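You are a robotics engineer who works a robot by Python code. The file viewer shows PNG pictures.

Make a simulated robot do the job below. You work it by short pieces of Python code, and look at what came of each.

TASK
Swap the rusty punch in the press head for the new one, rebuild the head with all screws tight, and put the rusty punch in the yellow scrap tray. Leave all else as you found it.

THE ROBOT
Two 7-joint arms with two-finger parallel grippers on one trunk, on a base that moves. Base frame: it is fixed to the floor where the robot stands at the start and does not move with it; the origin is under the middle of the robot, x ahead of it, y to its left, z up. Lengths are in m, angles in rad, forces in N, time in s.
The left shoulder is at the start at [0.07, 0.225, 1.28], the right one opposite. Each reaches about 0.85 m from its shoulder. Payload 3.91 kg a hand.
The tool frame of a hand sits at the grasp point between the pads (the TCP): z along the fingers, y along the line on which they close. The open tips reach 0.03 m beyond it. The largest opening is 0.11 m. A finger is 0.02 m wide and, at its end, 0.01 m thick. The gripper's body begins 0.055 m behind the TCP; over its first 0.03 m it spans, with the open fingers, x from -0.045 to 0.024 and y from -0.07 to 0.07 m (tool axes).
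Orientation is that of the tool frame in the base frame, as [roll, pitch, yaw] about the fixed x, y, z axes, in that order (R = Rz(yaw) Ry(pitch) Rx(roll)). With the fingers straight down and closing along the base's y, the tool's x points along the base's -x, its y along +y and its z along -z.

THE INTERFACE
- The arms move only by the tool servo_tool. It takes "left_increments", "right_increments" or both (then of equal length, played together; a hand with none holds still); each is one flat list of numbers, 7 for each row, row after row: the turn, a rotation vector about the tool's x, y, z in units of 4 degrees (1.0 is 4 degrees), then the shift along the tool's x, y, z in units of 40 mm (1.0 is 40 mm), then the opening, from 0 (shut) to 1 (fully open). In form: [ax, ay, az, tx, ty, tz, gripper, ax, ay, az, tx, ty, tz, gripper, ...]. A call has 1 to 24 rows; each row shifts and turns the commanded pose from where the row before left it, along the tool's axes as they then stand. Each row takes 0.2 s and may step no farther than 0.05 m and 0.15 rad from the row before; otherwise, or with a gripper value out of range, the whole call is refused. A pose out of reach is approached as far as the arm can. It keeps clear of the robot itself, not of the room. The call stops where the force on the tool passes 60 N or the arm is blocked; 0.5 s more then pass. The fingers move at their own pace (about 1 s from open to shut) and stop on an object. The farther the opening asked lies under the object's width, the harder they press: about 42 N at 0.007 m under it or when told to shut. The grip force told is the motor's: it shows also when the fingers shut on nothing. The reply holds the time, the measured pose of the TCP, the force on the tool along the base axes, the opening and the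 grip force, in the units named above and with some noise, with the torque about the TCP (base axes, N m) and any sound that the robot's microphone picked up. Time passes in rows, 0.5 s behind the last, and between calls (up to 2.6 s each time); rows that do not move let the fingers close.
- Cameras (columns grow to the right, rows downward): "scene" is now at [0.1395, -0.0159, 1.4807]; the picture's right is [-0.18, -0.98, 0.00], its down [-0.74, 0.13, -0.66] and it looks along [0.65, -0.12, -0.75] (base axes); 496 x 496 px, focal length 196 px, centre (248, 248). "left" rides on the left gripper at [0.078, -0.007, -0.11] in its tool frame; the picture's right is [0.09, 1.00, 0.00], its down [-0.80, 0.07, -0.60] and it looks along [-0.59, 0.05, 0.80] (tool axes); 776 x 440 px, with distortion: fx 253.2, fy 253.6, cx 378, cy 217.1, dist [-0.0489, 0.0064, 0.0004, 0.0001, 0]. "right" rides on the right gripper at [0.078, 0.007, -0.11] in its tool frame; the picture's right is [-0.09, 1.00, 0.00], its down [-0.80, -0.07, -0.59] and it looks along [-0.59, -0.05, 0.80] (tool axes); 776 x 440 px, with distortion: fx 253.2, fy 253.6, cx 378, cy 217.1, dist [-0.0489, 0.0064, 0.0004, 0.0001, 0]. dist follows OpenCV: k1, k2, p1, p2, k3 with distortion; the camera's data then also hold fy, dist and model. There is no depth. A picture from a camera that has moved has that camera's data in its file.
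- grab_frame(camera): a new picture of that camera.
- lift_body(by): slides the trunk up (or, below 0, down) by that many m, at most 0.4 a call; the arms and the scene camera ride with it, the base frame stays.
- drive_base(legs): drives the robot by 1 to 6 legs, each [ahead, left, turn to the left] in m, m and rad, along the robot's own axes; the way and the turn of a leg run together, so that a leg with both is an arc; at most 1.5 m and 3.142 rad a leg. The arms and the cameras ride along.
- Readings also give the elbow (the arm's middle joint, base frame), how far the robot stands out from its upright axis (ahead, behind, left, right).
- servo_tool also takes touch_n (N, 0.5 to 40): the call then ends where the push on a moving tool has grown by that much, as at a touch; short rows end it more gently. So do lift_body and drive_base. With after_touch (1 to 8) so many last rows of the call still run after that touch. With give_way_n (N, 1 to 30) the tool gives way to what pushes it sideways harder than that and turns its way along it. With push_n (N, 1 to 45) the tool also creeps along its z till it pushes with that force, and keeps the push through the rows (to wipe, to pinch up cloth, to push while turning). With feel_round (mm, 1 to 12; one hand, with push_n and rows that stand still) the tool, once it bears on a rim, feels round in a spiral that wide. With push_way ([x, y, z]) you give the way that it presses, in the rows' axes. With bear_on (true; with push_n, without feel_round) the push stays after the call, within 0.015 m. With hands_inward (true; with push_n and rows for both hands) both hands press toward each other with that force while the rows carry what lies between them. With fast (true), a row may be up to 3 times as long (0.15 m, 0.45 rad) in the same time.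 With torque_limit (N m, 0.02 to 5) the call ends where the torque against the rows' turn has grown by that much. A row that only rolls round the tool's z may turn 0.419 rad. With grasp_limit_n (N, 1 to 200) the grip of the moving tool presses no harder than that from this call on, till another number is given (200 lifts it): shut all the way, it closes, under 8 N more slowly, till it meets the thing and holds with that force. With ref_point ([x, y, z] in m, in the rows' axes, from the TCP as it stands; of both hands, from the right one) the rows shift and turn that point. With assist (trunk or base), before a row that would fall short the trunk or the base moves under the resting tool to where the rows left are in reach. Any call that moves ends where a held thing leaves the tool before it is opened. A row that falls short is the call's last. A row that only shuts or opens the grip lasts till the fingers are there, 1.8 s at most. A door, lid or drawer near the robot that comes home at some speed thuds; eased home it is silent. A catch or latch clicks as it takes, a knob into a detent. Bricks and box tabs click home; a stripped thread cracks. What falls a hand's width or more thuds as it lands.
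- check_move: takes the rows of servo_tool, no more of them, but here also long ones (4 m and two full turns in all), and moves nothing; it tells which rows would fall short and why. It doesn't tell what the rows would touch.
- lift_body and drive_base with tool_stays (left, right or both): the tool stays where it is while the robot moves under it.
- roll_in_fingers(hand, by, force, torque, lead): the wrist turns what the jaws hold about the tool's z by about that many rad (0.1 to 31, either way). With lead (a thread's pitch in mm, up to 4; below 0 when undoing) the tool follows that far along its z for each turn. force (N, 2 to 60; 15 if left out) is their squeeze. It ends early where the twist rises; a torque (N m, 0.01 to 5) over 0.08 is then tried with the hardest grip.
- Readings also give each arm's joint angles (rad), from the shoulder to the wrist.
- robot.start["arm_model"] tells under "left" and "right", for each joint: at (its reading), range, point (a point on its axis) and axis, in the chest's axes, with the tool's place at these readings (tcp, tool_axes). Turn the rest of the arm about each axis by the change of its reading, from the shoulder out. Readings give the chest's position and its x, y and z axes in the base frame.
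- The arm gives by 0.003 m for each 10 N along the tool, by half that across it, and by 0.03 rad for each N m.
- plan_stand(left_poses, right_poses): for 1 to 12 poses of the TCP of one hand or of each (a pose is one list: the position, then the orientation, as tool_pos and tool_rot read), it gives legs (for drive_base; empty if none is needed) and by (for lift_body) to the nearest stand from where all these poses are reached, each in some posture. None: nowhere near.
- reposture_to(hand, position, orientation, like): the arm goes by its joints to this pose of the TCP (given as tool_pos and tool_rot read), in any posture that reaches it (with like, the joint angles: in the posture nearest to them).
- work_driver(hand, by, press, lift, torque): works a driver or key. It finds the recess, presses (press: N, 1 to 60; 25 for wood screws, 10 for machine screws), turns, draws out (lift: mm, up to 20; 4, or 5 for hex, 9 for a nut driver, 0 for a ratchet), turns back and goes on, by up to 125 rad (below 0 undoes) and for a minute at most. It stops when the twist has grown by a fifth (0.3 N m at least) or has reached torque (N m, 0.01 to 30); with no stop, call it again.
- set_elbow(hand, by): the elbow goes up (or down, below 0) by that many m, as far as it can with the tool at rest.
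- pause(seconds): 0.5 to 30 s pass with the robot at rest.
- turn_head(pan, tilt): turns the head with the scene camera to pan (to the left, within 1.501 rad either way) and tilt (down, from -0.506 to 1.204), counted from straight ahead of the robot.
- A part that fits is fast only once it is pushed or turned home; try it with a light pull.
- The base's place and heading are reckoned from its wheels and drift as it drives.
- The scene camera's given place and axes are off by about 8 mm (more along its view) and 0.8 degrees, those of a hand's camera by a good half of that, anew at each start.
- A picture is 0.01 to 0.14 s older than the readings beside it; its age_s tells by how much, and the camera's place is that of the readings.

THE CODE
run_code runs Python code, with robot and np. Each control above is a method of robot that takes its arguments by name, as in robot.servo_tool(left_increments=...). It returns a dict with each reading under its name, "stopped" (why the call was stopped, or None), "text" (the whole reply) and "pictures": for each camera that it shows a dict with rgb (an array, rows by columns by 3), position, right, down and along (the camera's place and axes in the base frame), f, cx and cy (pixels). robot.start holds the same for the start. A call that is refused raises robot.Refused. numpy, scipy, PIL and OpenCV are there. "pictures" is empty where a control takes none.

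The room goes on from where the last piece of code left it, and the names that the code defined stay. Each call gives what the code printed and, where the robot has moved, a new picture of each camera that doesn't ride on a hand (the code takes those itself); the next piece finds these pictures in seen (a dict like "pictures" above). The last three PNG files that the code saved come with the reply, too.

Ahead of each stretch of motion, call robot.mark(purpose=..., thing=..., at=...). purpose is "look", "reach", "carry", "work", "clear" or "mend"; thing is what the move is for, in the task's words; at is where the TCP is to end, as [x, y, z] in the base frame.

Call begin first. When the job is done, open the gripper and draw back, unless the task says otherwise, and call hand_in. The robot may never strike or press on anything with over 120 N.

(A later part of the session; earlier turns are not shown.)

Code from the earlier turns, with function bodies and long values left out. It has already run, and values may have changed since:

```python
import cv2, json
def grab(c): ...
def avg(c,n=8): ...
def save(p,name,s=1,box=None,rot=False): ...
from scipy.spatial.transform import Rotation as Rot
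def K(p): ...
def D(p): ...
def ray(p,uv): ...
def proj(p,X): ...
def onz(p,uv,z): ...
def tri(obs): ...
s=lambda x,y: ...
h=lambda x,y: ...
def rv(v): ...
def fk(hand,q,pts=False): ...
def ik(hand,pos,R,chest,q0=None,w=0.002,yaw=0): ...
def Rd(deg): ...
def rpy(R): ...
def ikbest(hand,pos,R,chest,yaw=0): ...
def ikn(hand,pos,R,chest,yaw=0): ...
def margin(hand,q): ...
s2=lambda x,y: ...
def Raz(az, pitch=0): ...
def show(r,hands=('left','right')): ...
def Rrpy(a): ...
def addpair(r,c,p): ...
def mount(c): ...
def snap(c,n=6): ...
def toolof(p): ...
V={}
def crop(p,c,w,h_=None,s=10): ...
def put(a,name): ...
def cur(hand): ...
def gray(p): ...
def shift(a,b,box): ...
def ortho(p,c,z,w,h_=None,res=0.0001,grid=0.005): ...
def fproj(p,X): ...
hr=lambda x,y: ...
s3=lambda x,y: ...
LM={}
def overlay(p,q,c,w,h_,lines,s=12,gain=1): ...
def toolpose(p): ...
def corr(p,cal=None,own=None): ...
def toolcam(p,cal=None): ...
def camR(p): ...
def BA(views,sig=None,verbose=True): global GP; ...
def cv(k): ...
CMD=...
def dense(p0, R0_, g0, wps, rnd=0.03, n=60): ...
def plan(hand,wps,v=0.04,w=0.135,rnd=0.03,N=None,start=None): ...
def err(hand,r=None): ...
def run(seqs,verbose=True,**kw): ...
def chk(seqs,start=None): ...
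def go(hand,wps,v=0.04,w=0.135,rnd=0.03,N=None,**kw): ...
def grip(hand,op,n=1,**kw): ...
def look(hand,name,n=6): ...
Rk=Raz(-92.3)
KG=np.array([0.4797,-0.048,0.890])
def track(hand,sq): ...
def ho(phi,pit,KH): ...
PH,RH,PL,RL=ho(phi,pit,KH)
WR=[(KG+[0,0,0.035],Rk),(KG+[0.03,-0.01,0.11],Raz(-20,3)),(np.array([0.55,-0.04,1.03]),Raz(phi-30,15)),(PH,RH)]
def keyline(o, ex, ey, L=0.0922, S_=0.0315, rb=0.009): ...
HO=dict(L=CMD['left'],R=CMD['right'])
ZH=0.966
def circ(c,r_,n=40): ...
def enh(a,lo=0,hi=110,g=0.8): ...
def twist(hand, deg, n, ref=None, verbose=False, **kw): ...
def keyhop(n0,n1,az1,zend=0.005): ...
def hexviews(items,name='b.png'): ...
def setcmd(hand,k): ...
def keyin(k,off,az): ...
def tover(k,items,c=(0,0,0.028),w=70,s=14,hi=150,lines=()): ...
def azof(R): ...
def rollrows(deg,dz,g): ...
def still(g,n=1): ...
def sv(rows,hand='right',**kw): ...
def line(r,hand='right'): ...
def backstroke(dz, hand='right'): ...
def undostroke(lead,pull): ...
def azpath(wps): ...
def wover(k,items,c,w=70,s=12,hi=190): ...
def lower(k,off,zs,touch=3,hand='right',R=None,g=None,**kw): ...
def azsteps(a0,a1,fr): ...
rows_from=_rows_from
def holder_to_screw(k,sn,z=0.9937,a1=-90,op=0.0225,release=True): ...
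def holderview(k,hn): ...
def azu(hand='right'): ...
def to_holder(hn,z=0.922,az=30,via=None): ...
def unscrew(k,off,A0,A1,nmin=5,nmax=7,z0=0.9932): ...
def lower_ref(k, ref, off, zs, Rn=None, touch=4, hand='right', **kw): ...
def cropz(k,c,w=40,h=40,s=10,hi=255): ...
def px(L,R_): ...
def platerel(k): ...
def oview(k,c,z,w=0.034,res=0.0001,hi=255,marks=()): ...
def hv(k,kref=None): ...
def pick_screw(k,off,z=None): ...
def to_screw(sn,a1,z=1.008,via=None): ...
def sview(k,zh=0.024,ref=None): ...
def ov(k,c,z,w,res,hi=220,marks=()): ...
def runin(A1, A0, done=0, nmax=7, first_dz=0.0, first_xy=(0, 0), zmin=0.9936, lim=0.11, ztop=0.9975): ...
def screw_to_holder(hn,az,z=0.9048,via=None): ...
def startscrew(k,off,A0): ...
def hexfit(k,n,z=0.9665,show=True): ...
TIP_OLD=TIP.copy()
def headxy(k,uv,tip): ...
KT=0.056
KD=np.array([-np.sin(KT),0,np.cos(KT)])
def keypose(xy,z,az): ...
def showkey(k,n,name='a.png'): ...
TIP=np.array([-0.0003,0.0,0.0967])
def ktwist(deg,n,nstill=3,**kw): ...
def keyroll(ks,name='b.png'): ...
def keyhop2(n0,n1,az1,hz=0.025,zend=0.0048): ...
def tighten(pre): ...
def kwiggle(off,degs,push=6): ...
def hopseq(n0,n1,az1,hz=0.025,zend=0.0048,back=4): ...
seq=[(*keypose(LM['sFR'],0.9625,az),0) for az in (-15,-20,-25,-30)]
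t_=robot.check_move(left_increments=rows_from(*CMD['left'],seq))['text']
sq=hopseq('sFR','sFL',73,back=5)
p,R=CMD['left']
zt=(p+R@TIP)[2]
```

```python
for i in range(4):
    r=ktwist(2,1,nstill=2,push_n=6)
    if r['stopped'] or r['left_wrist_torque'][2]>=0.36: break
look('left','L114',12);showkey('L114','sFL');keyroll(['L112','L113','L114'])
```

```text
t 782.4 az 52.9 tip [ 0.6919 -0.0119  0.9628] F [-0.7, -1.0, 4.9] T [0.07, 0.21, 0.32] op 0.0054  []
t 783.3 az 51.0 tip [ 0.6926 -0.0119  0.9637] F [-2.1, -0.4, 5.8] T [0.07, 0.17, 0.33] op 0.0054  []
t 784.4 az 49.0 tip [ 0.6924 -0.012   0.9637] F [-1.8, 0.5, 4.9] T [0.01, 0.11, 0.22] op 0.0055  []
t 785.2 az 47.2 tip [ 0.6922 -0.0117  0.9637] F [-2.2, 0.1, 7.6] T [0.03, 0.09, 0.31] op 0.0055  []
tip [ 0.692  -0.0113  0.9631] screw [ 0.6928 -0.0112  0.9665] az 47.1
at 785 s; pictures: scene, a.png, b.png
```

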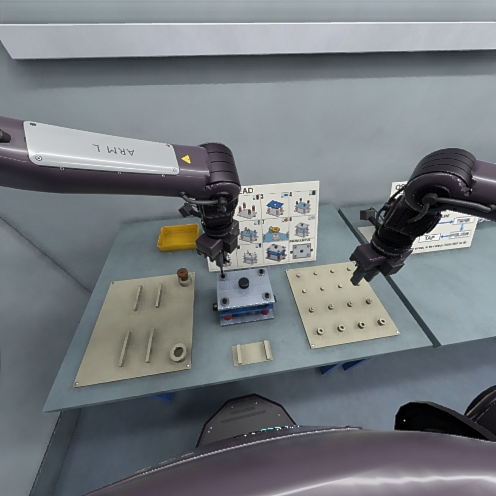

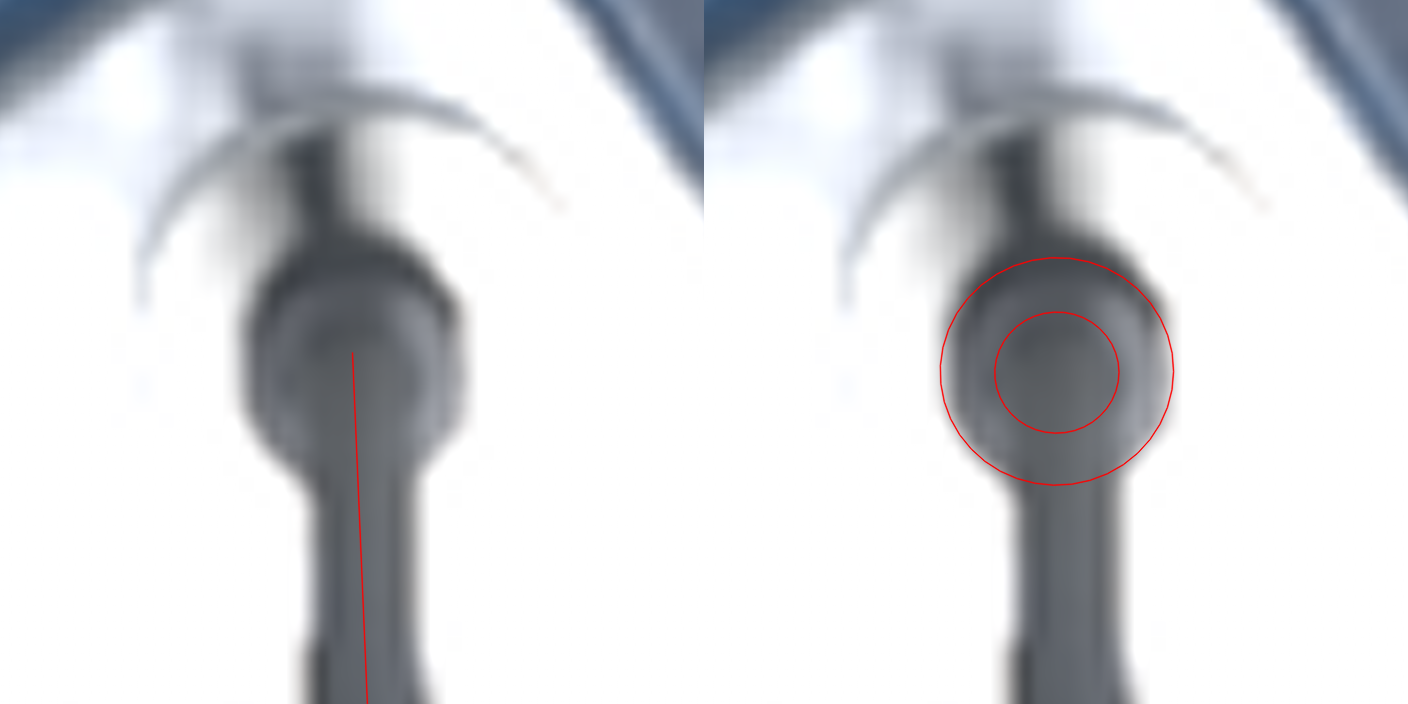

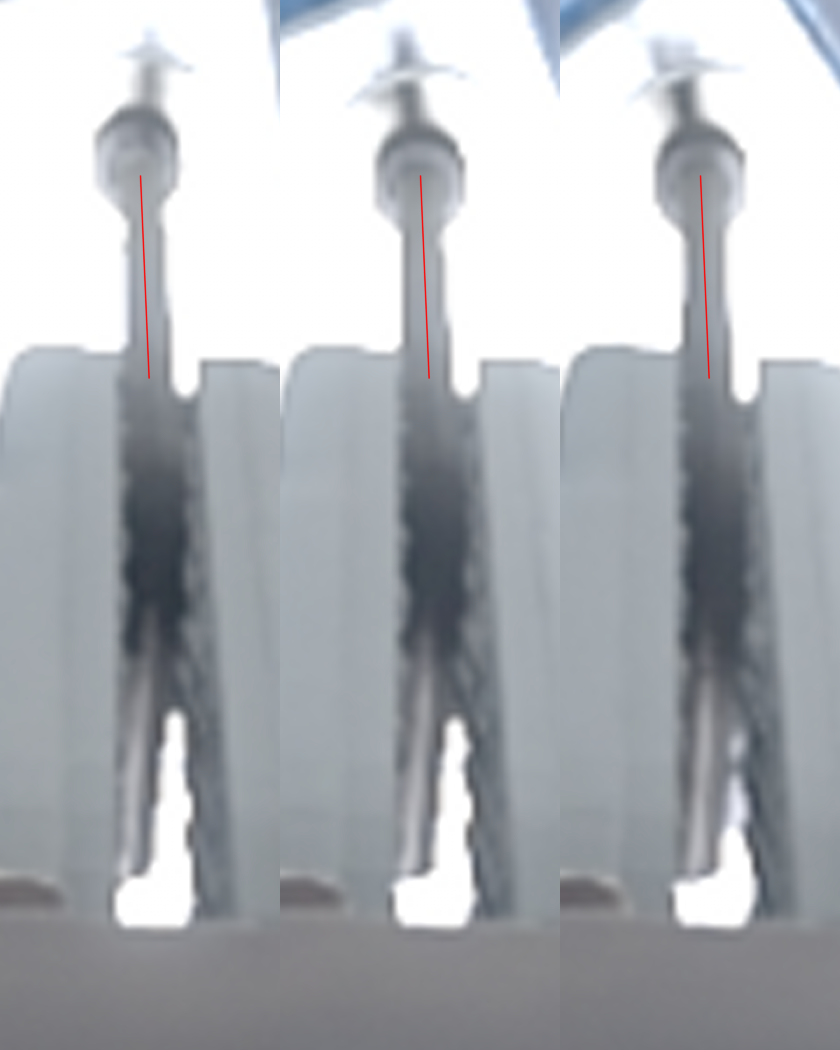

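```python
setcmd('left','L114')
sq=hopseq('sFL','sNL',112,back=5);ii=np.round(np.linspace(0,len(sq)-1,8)).astype(int)
seq=[sq[i] for i in ii]+[(*keypose(LM['sNL'],0.9635,az),0) for az in np.linspace(112,-45,14)]
t_=robot.check_move(left_increments=rows_from(*CMD['left'],seq))['text'];print(t_[:400])
robot.mark(purpose='carry',thing='hex key to the next screw',at=sq[-1][0].tolist())
r=run({'left':sq})
look('left','L115',12);showkey('L115','sNL');put(hexfit('L115','sNL'),'b.png')
```

```text
every row is in reach
t 787.9 stopped: None | left joints allow a turn about the tool's z of: [5.411, -1.047]
  left p [0.612, -0.0118, 1.0641] rpy [-3.139, -0.057, 1.941] F [-0.6, 0.0, 3.1] T [0.05, 0.07, 0.01] op 0.0052 g 41.6 q [ 2.06  0.16 -1.94  1.8  -1.24  0.43  1.98]
   err mm/mrad [ 1.6  0.8 -3.3] [ -0.    2.8 -13.6]
tip [ 0.61   -0.007   0.9673] screw [ 0.6085 -0.0078  0.967 ] az 111.2
L115 sNL phi 35 best 21 ap 3.5 contrast 0.055
at 788 s; pictures: scene, a.png, b.png
```

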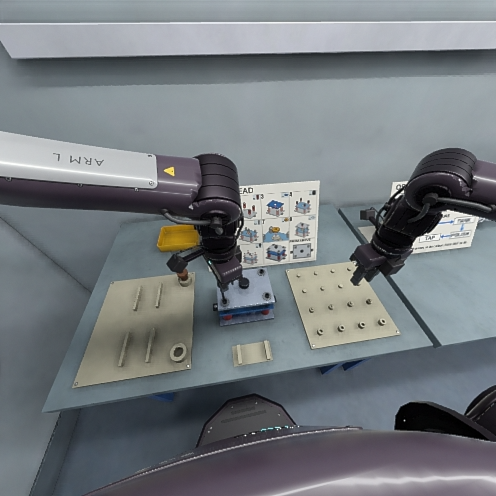

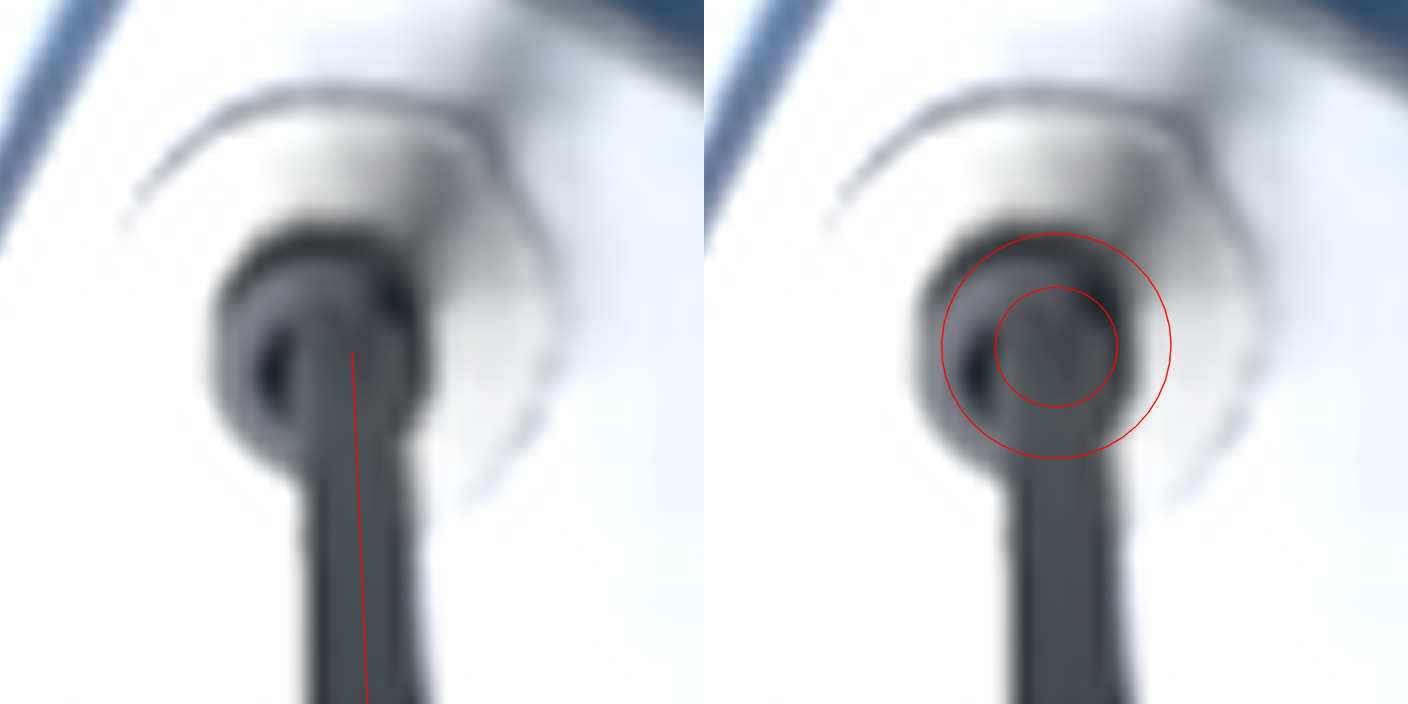

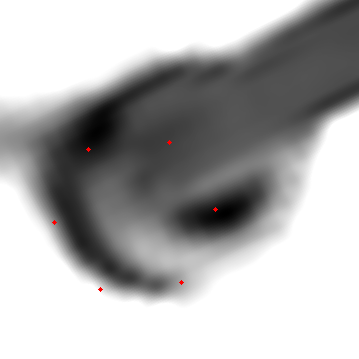

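```python
setcmd('left','L115');p,R=CMD['left'];tip=p+R@TIP;xy=(tip+R@[-0.0003,-0.0017,0])[:2]
seq=[(*keypose(tip[:2],0.9705,111.5),0),(*keypose(xy,0.9705,112),0),(*keypose(xy,0.970,112),0)]+[(*keypose(xy,z,112),0) for z in np.arange(0.969,0.9600,-0.0012)]
robot.mark(purpose='work',thing='screw',at=keypose(xy,0.9635,112)[0].tolist())
r=run({'left':seq[:3]},verbose=False);r=run({'left':seq[3:]},verbose=False,touch_n=5);p,R=cur('left');CMD['left']=(p,R);print(p+R@TIP,r['left_force'],r['stopped'])
look('left','L116',12);showkey('L116','sNL')
```

```text
[ 0.6086 -0.0076  0.9668] [0.7, -0.4, 0.5] stopped in row 6 (left hand): the force on the tool changed by as much as was asked; the commanded pose now lies on the row's line, as far along as the tool got
tip [ 0.6084 -0.0083  0.9668] screw [ 0.6085 -0.0078  0.967 ] az 112.3
at 791 s; pictures: scene, a.png
```

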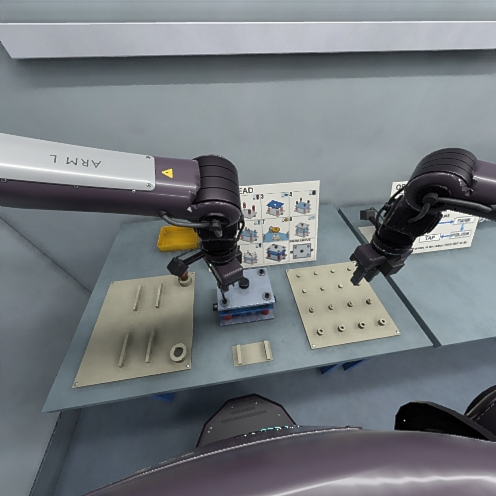

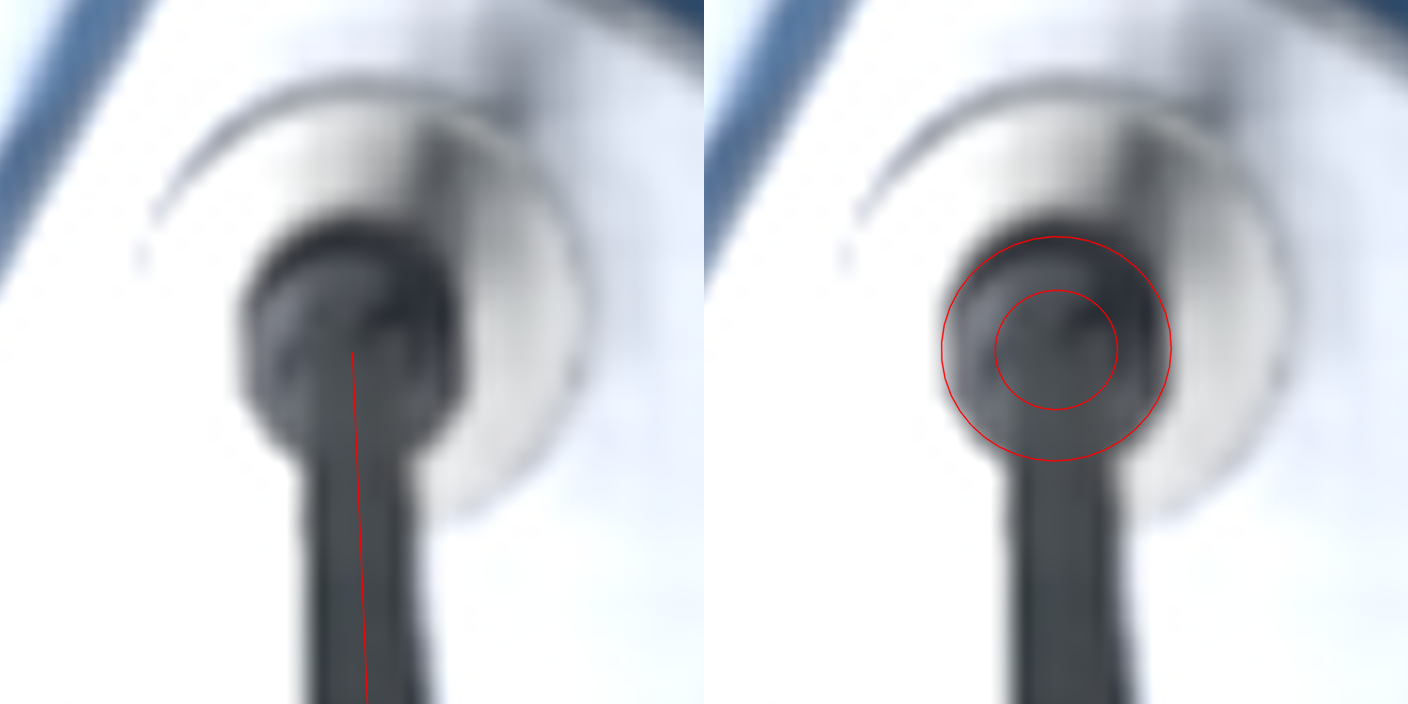

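```python
for i in range(3):
    zt=kwiggle((0,0),[-4,-4,-4,-4])
    if zt<0.9648: break
look('left','L117',12);showkey('L117','sNL')
```

```text
t 792.7 az 127.8 tip [ 0.6084 -0.0092  0.9642] F [1.6, -1.6, 1.4] T [-0.05, -0.15, 0.0] 
tip [ 0.6079 -0.0087  0.9644] screw [ 0.6085 -0.0078  0.967 ] az 127.9
at 793 s; pictures: scene, a.png
```

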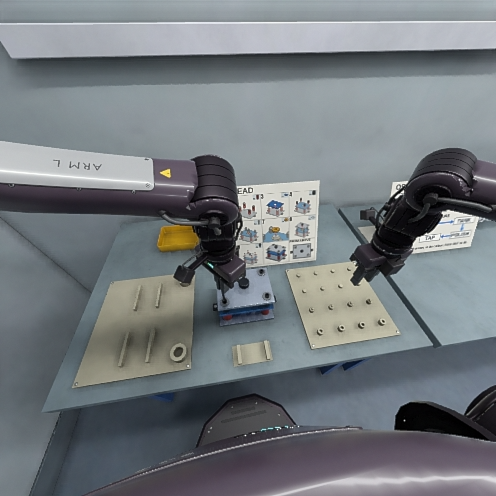

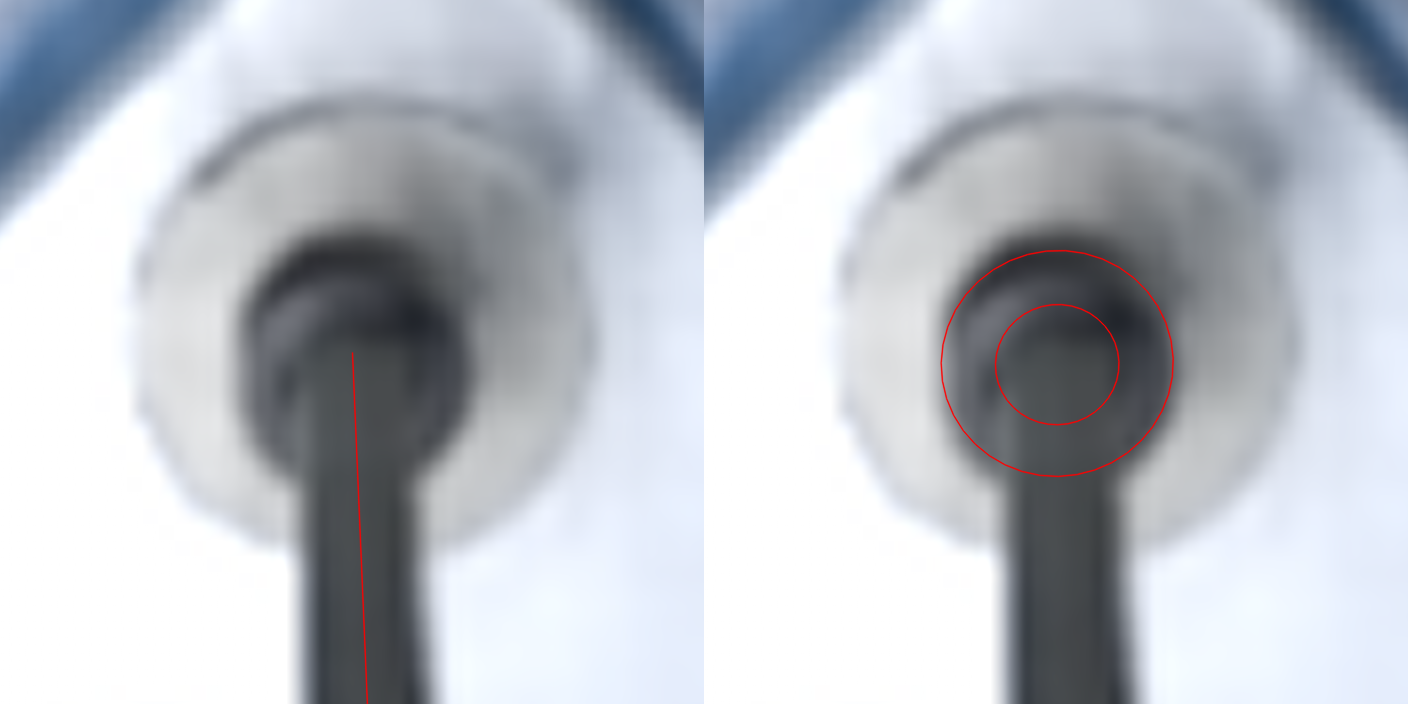

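```python
robot.mark(purpose='work',thing='screw',at=keypose(LM['sNL'],0.963,-10)[0].tolist())
for d in (85,25,20,15):
    r=ktwist(d,int(np.ceil(d/6.5)),nstill=2,push_n=6,torque_limit=0.42 if d>40 else 0.27)
    if r['stopped'] or r['left_wrist_torque'][2]>=0.26: break
look('left','L118',12);showkey('L118','sNL');keyroll(['L117','L118'])
```

```text
t 796.8 az 43.3 tip [ 0.6079 -0.0071  0.9631] F [2.2, -1.3, 7.1] T [0.04, 0.02, 0.18] op 0.0053  []
t 798.6 az 18.4 tip [ 0.6091 -0.0076  0.9631] F [3.1, -1.5, 6.6] T [0.12, -0.13, 0.26] op 0.0053  []
tip [ 0.609  -0.0077  0.963 ] screw [ 0.6085 -0.0078  0.967 ] az 18.5
at 799 s; pictures: scene, a.png, b.png
```

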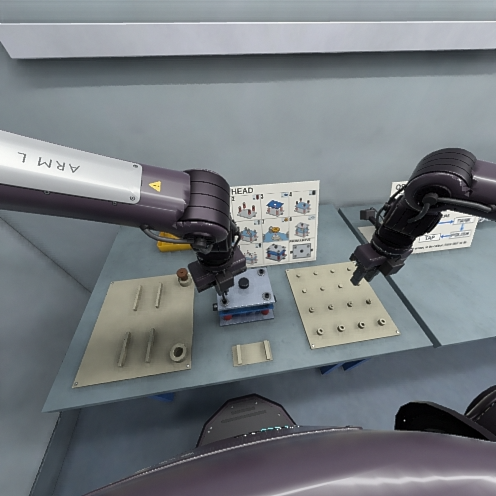

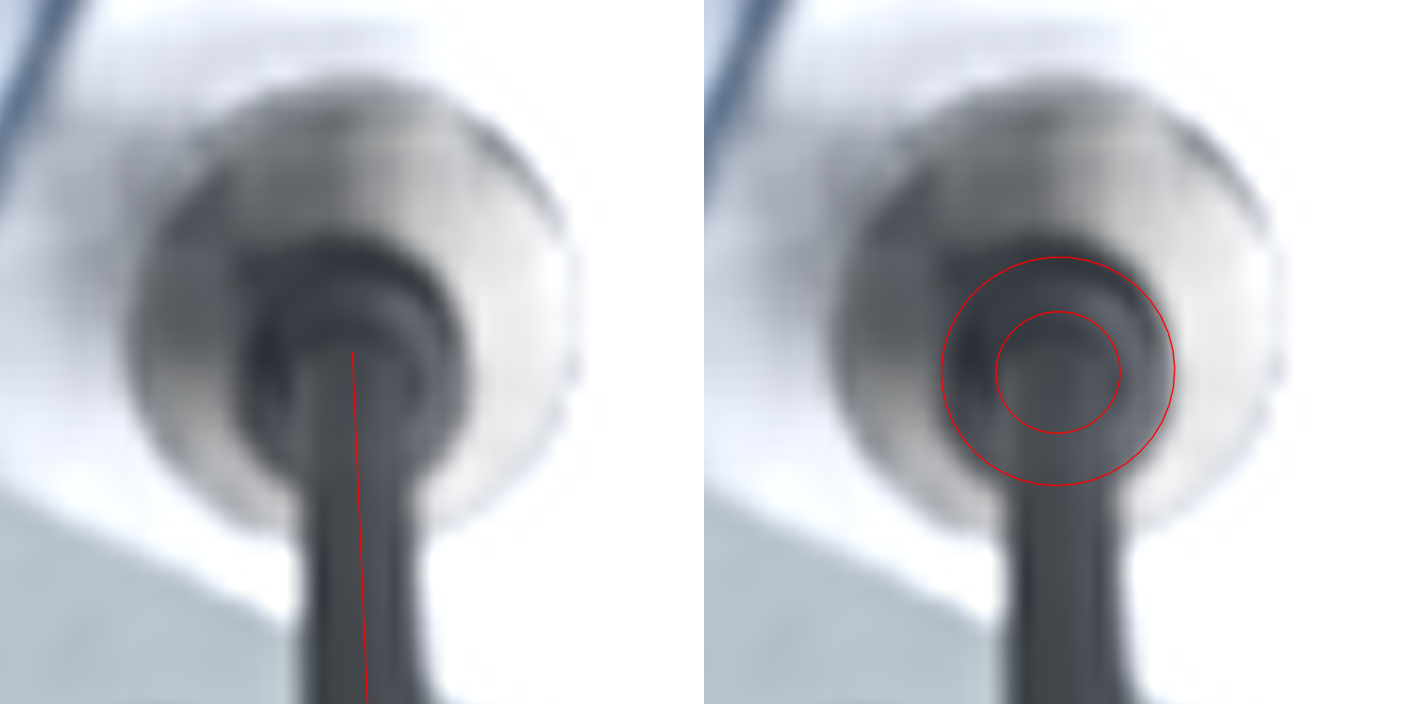

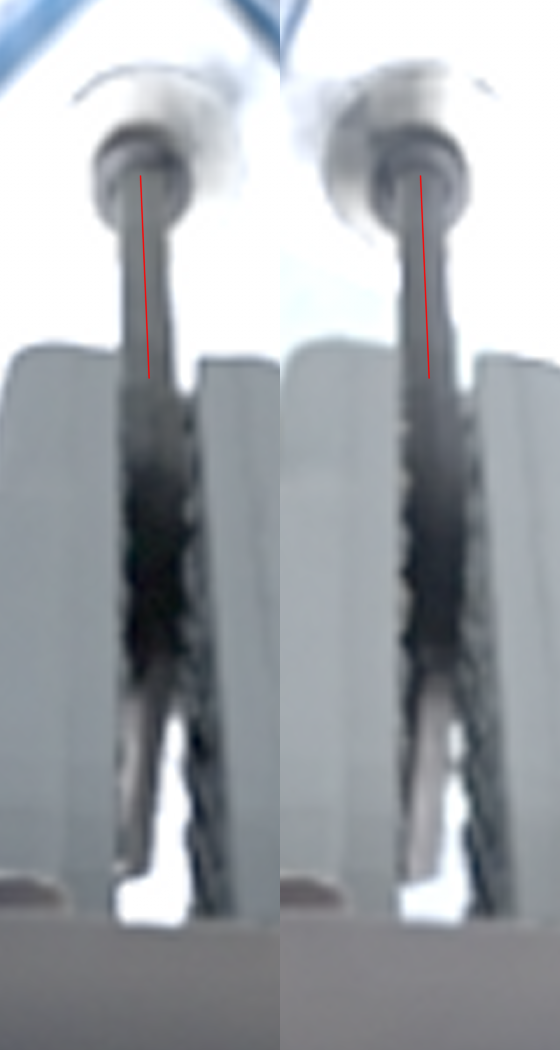

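```python
r=ktwist(12,5,nstill=2,push_n=6,torque_limit=0.22)
look('left','L119',8)
for k in ['R4','R5','R6','R7','R8','L5','L6','L7','L8']:
    t,R=V[k]['tool'];print(k,np.round(t,4),np.round(R,3).tolist(),V[k]['r']['right_opening'],V[k]['r']['left_opening'])
print(KG,Rk,PH,RH);print(WR)
ims=[np.clip(V[k]['rgb'][0:300,180:580],0,255) for k in ['R4','R5','R6','R7','R8','L7']]
put(cv2.resize(np.vstack([np.hstack(ims[0:3]),np.hstack(ims[3:6])]),None,fx=1.4,fy=1.4,interpolation=cv2.INTER_CUBIC),'c.png')
```

```text
t 800.3 az 6.5 tip [ 0.6091 -0.0074  0.9617] F [2.2, -0.3, 6.6] T [0.04, 0.01, 0.26] op 0.0053  []
R4 [ 0.479  -0.0483  0.8898] [[-0.045, -0.999, -0.001], [-0.999, 0.045, -0.002], [0.002, 0.001, -1.0]] 0.0056 0.1101
R5 [ 0.5683 -0.0193  1.0497] [[0.045, 0.996, 0.077], [0.501, -0.089, 0.861], [0.864, -0.0, -0.503]] 0.0056 0.03
R6 [ 0.5683 -0.0195  1.0498] [[0.045, 0.996, 0.077], [0.501, -0.089, 0.861], [0.864, -0.0, -0.503]] 0.0056 0.0229
R7 [ 0.5683 -0.0196  1.0498] [[0.045, 0.996, 0.077], [0.5, -0.089, 0.861], [0.865, -0.001, -0.502]] 0.0056 0.0052
R8 [ 0.5678 -0.0196  1.0508] [[0.045, 0.996, 0.075], [0.5, -0.088, 0.862], [0.865, -0.001, -0.502]] 0.0295 0.0052
L5 [0.5699 0.0556 1.1355] [[0.997, -0.071, -0.04], [-0.081, -0.863, -0.499], [0.001, 0.5, -0.866]] 0.0056 0.03
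L6 [0.5675 0.0266 1.0918] [[0.984, -0.174, -0.04], [-0.17, -0.85, -0.499], [0.053, 0.498, -0.866]] 0.0056 0.0229
L7 [0.5677 0.0266 1.0922] [[0.984, -0.175, -0.041], [-0.171, -0.849, -0.499], [0.053, 0.498, -0.866]] 0.0056 0.0052
L8 [0.5678 0.0265 1.0922] [[0.984, -0.174, -0.041], [-0.171, -0.85, -0.499], [0.052, 0.498, -0.866]] 0.0295 0.0052
[ 0.4797 -0.048   0.89  ] [[-0.0401 -0.9992  0.    ]
 [-0.9992  0.0401  0.    ]
 [ 0.      0.     -1.    ]] [ 0.5683 -0.019   1.051 ] [[ 0.0436  0.9962  0.0755]
 [ 0.4981 -0.0872  0.8627]
 [ 0.866   0.     -0.5   ]]
[(array([ 0.4797, -0.048 ,  0.925 ]), array([[-0.0401, -0.9992,  0.    ],
       [-0.9992,  0.0401,  0.    ],
       [ 0.    ,  0.    , -1.    ]])), (array([ 0.5097, -0.058 ,  1.    ]), array([[ 0.9384, -0.342 ,  0.0492],
       [-0.3416, -0.9397, -0.0179],
       [ 0.0523,  0.    , -0.9986]])), (array([ 0.55, -0.04,  1.03]), array([[ 0.554 ,  0.8192,  0.1485],
       [ 0.7912, -0.5736,  0.212 ],
       [ 0.2588,  0.    , -0.9659]])), (array([ 0.5683, -0.019 ,  1.051 ]), array([[ 0.0436,  0.9962,  0.0755],
       [ 0.4981, -0.0872,  0.8627],
       [ 0.866 ,  0.    , -0.5   ]]))]
at 800 s; pictures: scene, c.png
```

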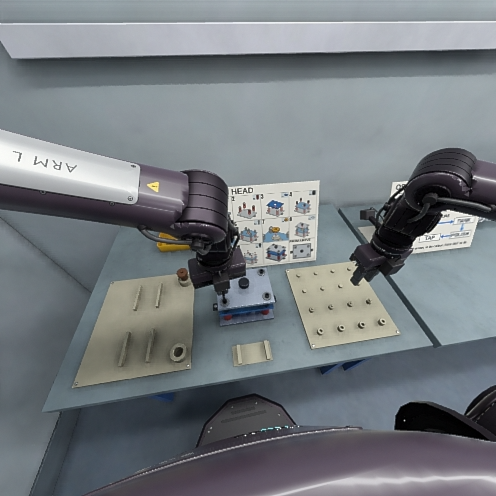

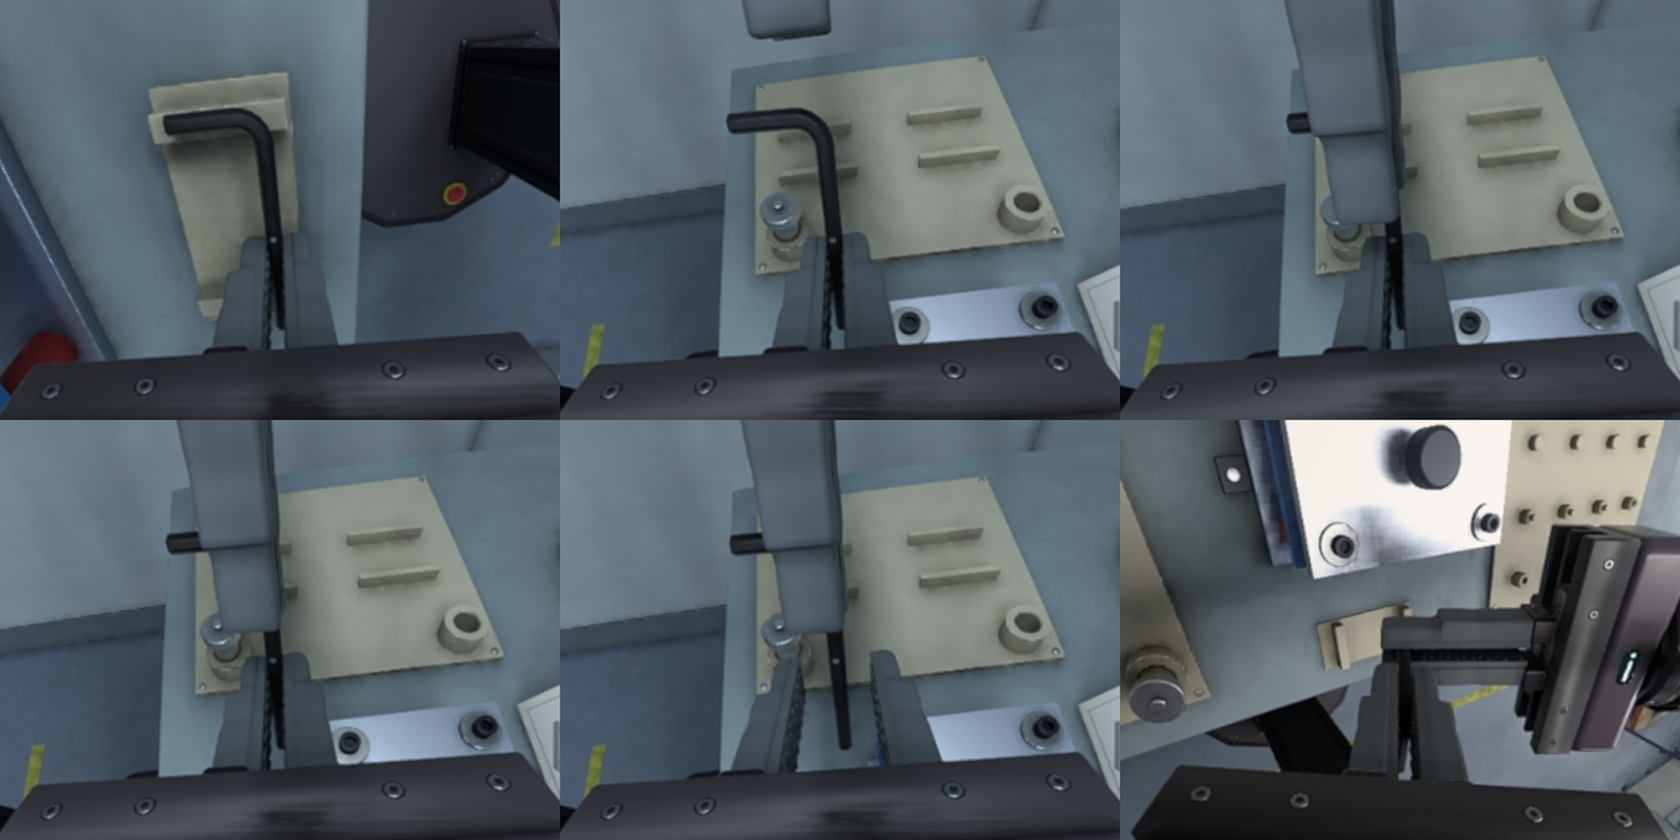

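```python
setcmd('left','L119');look('right','R119',4);setcmd('right','R119')
pL,RL=HO['L'];RLn=RL@rv([0,KT,0]);pLn=pL+RL@TIP_OLD-RLn@TIP
pR,RR=HO['R'];pre=pR-0.045*RR[:,2]
p0,R0_=CMD['left'];az0=azof(R0_);tip=p0+R0_@TIP
sq=[(*keypose(tip[:2],tip[2]+0.0015,az0+4),0),(*keypose(tip[:2],tip[2]+0.006,az0+5),0)]
sq+=plan('left',[keypose(tip[:2],ZH+0.035,az0+3),(pLn+[0.01,-0.005,0.012],RLn@rv([0.15,0,0]) if False else Rot.from_matrix([keypose(tip[:2],1,az0)[1],RLn]).mean([0.3,0.7]).as_matrix()),(pLn,RLn)],rnd=[0.012,0.02],start=sq[-1][:2])
sr=plan('right',[([0.56,-0.22,1.085],Raz(50,30),0.03),(pre,RR,0.03)],rnd=0.05)
N=max(len(sq),len(sr));sq+=[sq[-1]]*(N-len(sq));sr+=[sr[-1]]*(N-len(sr))
print(len(sq),np.round([p+R@TIP for p,R,g in sq],3))
seqs={'left':sq,'right':sr}
if chk(seqs):
    robot.mark(purpose='carry',thing='hex key to the right hand',at=pLn.tolist())
    r=run(seqs)
    look('right','R120',10);look('left','L120',10)
    t,R=V['R120']['tool'];tl,Rl=V['L120']['tool']
    K=[(tl+Rl@(TIP-s*KD)-t)@R for s in (0,0.037,0.06)];print(np.round(K,4))
    put(tover('R120',[],c=K[1],w=140,s=6,lines=[[K[0],K[2]],[(0,0,0.0),(0,0,0.08)]]),'a.png');save(V['L120'],'b.png',1.5)
```

```text
15 [[ 0.608 -0.008  0.964]
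 [ 0.608 -0.008  0.968]
 [ 0.608 -0.008  0.984]
 [ 0.605 -0.007  1.001]
 [ 0.6   -0.009  1.005]
 [ 0.593 -0.011  1.009]
 [ 0.586 -0.013  1.013]
 [ 0.577 -0.015  1.015]
 [ 0.572 -0.018  1.013]
 [ 0.569 -0.02   1.012]
 [ 0.569 -0.02   1.012]
 [ 0.569 -0.02   1.012]
 [ 0.569 -0.02   1.012]
 [ 0.569 -0.02   1.012]
 [ 0.569 -0.02   1.012]]
15 rows: every row is in reach
t 804.6 stopped: None | left joints allow a turn about the tool's z of: [2.967, -3.316] / right joints allow a turn about the tool's z of: [4.887, -1.047]
  left p [0.569, 0.0297, 1.0928] rpy [2.612, -0.098, -0.16] F [-0.8, -0.1, -0.4] T [0.0, -0.04, -0.02] op 0.0053 g 42.0 q [ 2.18  0.82 -2.1   2.29 -0.7   0.3  -0.19]
  right p [0.5662, -0.0587, 1.0717] rpy [-3.135, -1.044, 1.475] F [-0.3, -0.4, 0.1] T [0.01, 0.01, 0.0] op 0.0298 g 0.1 q [ 1.83  1.24 -2.15  2.33 -0.31  0.28 -1.95]
   err mm/mrad [ 1.1  0.8 -2.3] [ -5.7   3.7 -10.6]
   err mm/mrad [ 1.3 -0.9 -1.8] [-2.9  3.6 -2.8]
[[-0.0342 -0.0004  0.0648]
 [ 0.0028 -0.0004  0.0649]
 [ 0.0258 -0.0004  0.0649]]
at 805 s; pictures: scene, a.png, b.png
```

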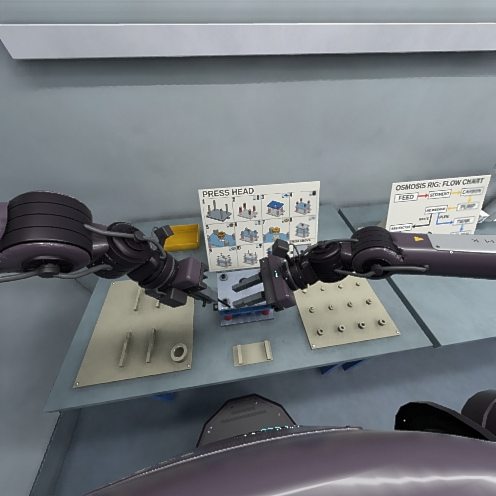

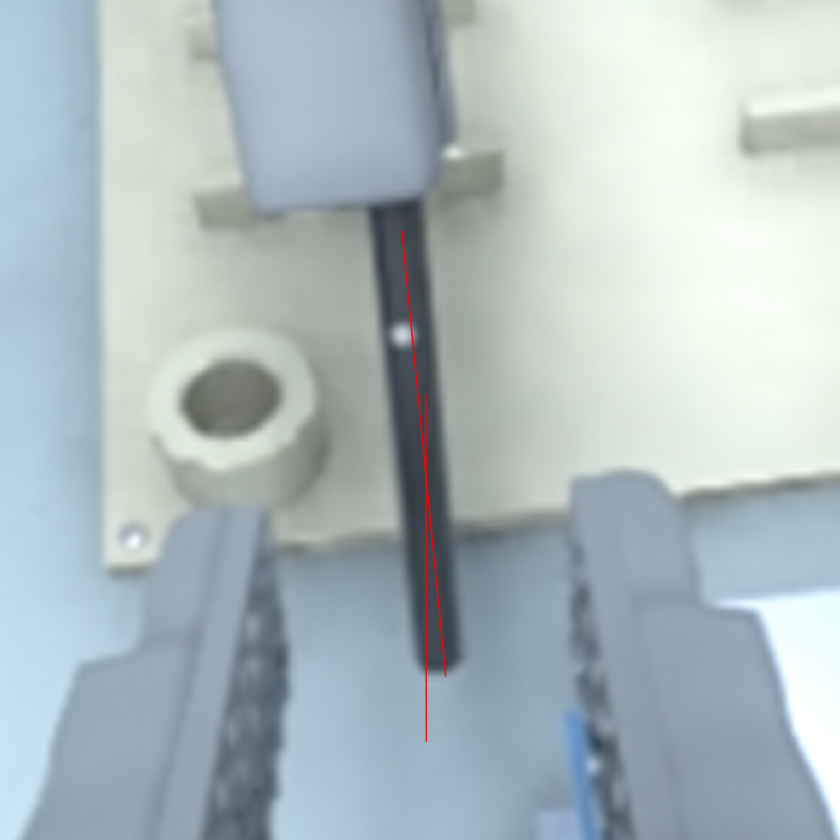

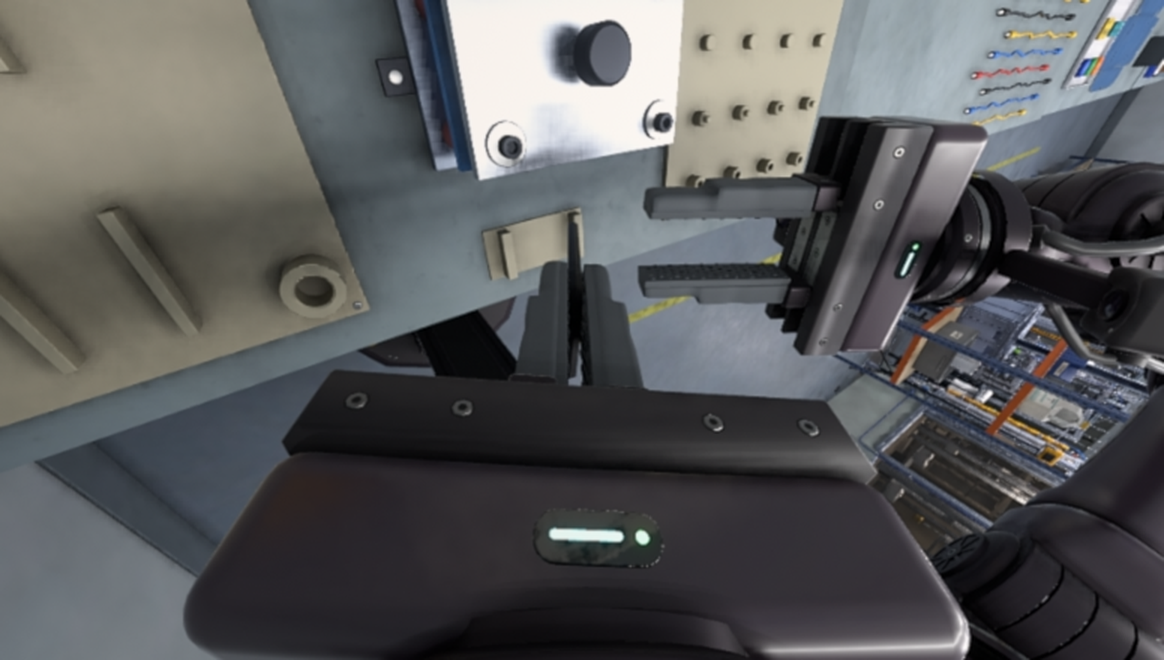

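```python
setcmd('right','R120');p,R=CMD['right']
pg=p+R@[0.0,-0.0011,0.045]
robot.mark(purpose='reach',thing='hex key',at=pg.tolist())
r=go('right',[(pg,R,0.02)],v=0.02)
look('right','R121',10)
def kview(ks):
    put(np.hstack([tover(k,[],c=(0.02,0,0.02),w=170,s=4,lines=[[(-0.034,0,0.02),(0.05,0,0.02)]]) for k in ks]),'a.png')
kview(['R8','R121'])
for a,b in (('R8','L8'),('R121','L120')):
    t,R=V[a]['tool'];tl,Rl=V[b]['tool'];print(np.round((tl+Rl@(TIP_OLD if a=='R8' else TIP)-t)@R,4))
```

```text
5 rows: every row is in reach
t 806.0 stopped: None | right joints allow a turn about the tool's z of: [5.061, -1.047]
  right p [0.5683, -0.0191, 1.049] rpy [-3.139, -1.045, 1.479] F [-0.3, -0.2, 0.0] T [0.03, 0.01, 0.03] op 0.0209 g 0.1 q [ 1.72  1.06 -2.13  2.28 -0.21  0.16 -1.93]
   err mm/mrad [ 0.1  1.4 -0.1] [ 2.  -2.9  1.2]
[-0.0351  0.0013  0.0186]
[-0.0349  0.0008  0.0191]
at 806 s; pictures: scene, a.png
```

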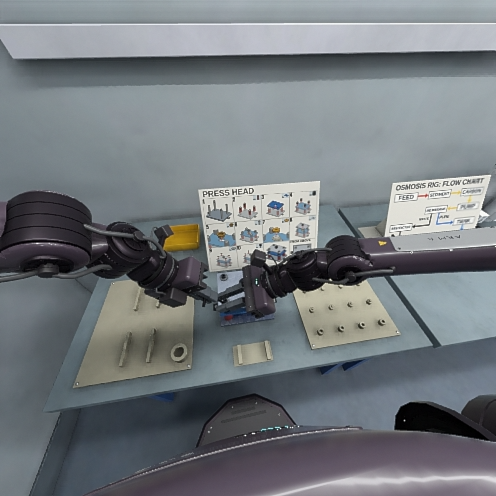

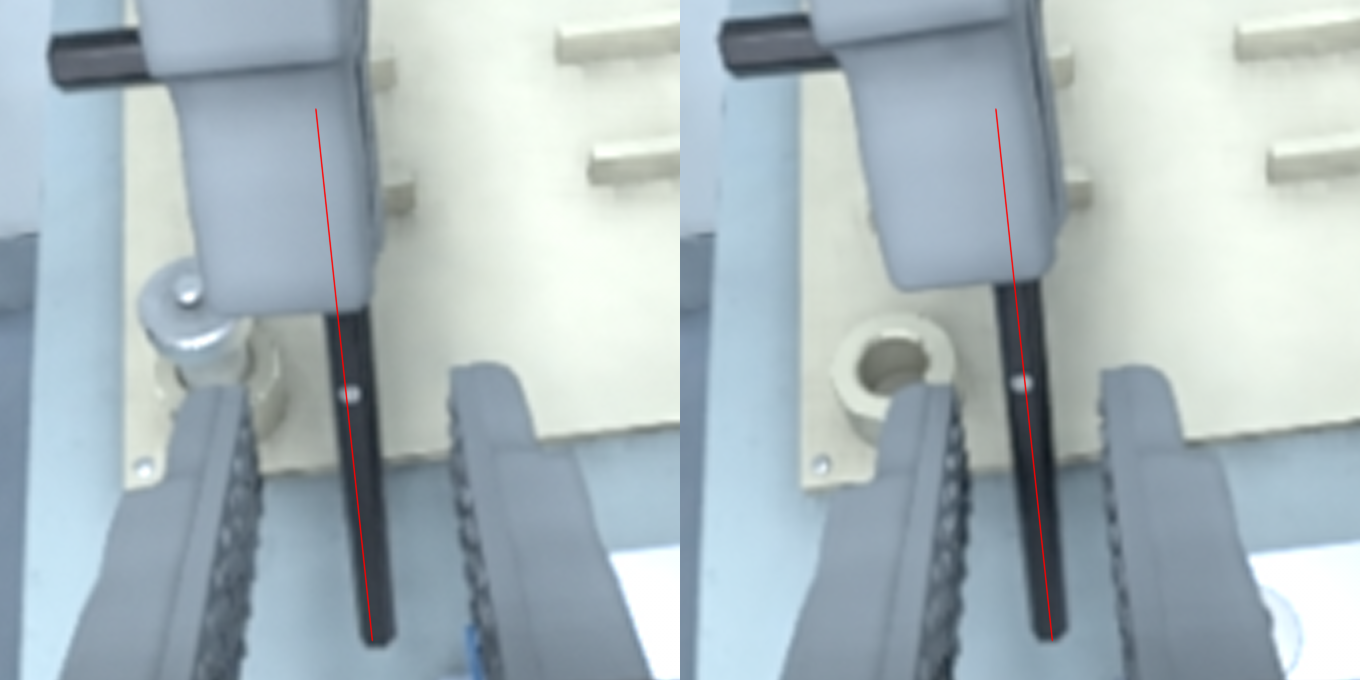

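```python
setcmd('right','R121');setcmd('left','L120')
r=grip('right',0.0,grasp_limit_n=200,verbose=False);line(r)
if r['right_gripper_force']<35: r=grip('right',0.0,verbose=False);line(r)
assert 0.004<r['right_opening']<0.0065
p,R=CMD['left'];pb=p-0.055*R[:,2]
robot.mark(purpose='clear',thing='hex key',at=pb.tolist())
r=grip('left',0.028,verbose=False);line(r,'left')
r=go('left',[(pb,R,0.04)],v=0.03)
look('right','R122',10);look('left','L122',10);V['S122']=snap('scene',8)
kview(['R5','R122'])
save(V['L122'],'b.png',1.5)
```

```text
t 806.7 az 85 [0.5685, -0.019, 1.0494] F [-0.2, 0.1, 0.1] T [-0.03, 0.01, -0.01] op 0.0057 41.7  []
t 807.5 az -9 [0.5684, 0.0297, 1.0918] F [-0.2, 1.2, -0.5] T [-0.01, 0.05, 0.02] op 0.0283 0.0  []
4 rows: every row is in reach
t 809.2 stopped: None | left joints allow a turn about the tool's z of: [2.793, -3.142]
  left p [0.5672, 0.0574, 1.1413] rpy [2.611, -0.093, -0.158] F [0.2, -1.0, -0.2] T [-0.03, -0.02, 0.0] op 0.0405 g 0.0 q [ 2.3   0.94 -2.05  2.31 -0.81  0.47 -0.21]
   err mm/mrad [-1.1  0.4  1.4] [-0.3  6.5  0.8]
at 809 s; pictures: scene, a.png, b.png
```

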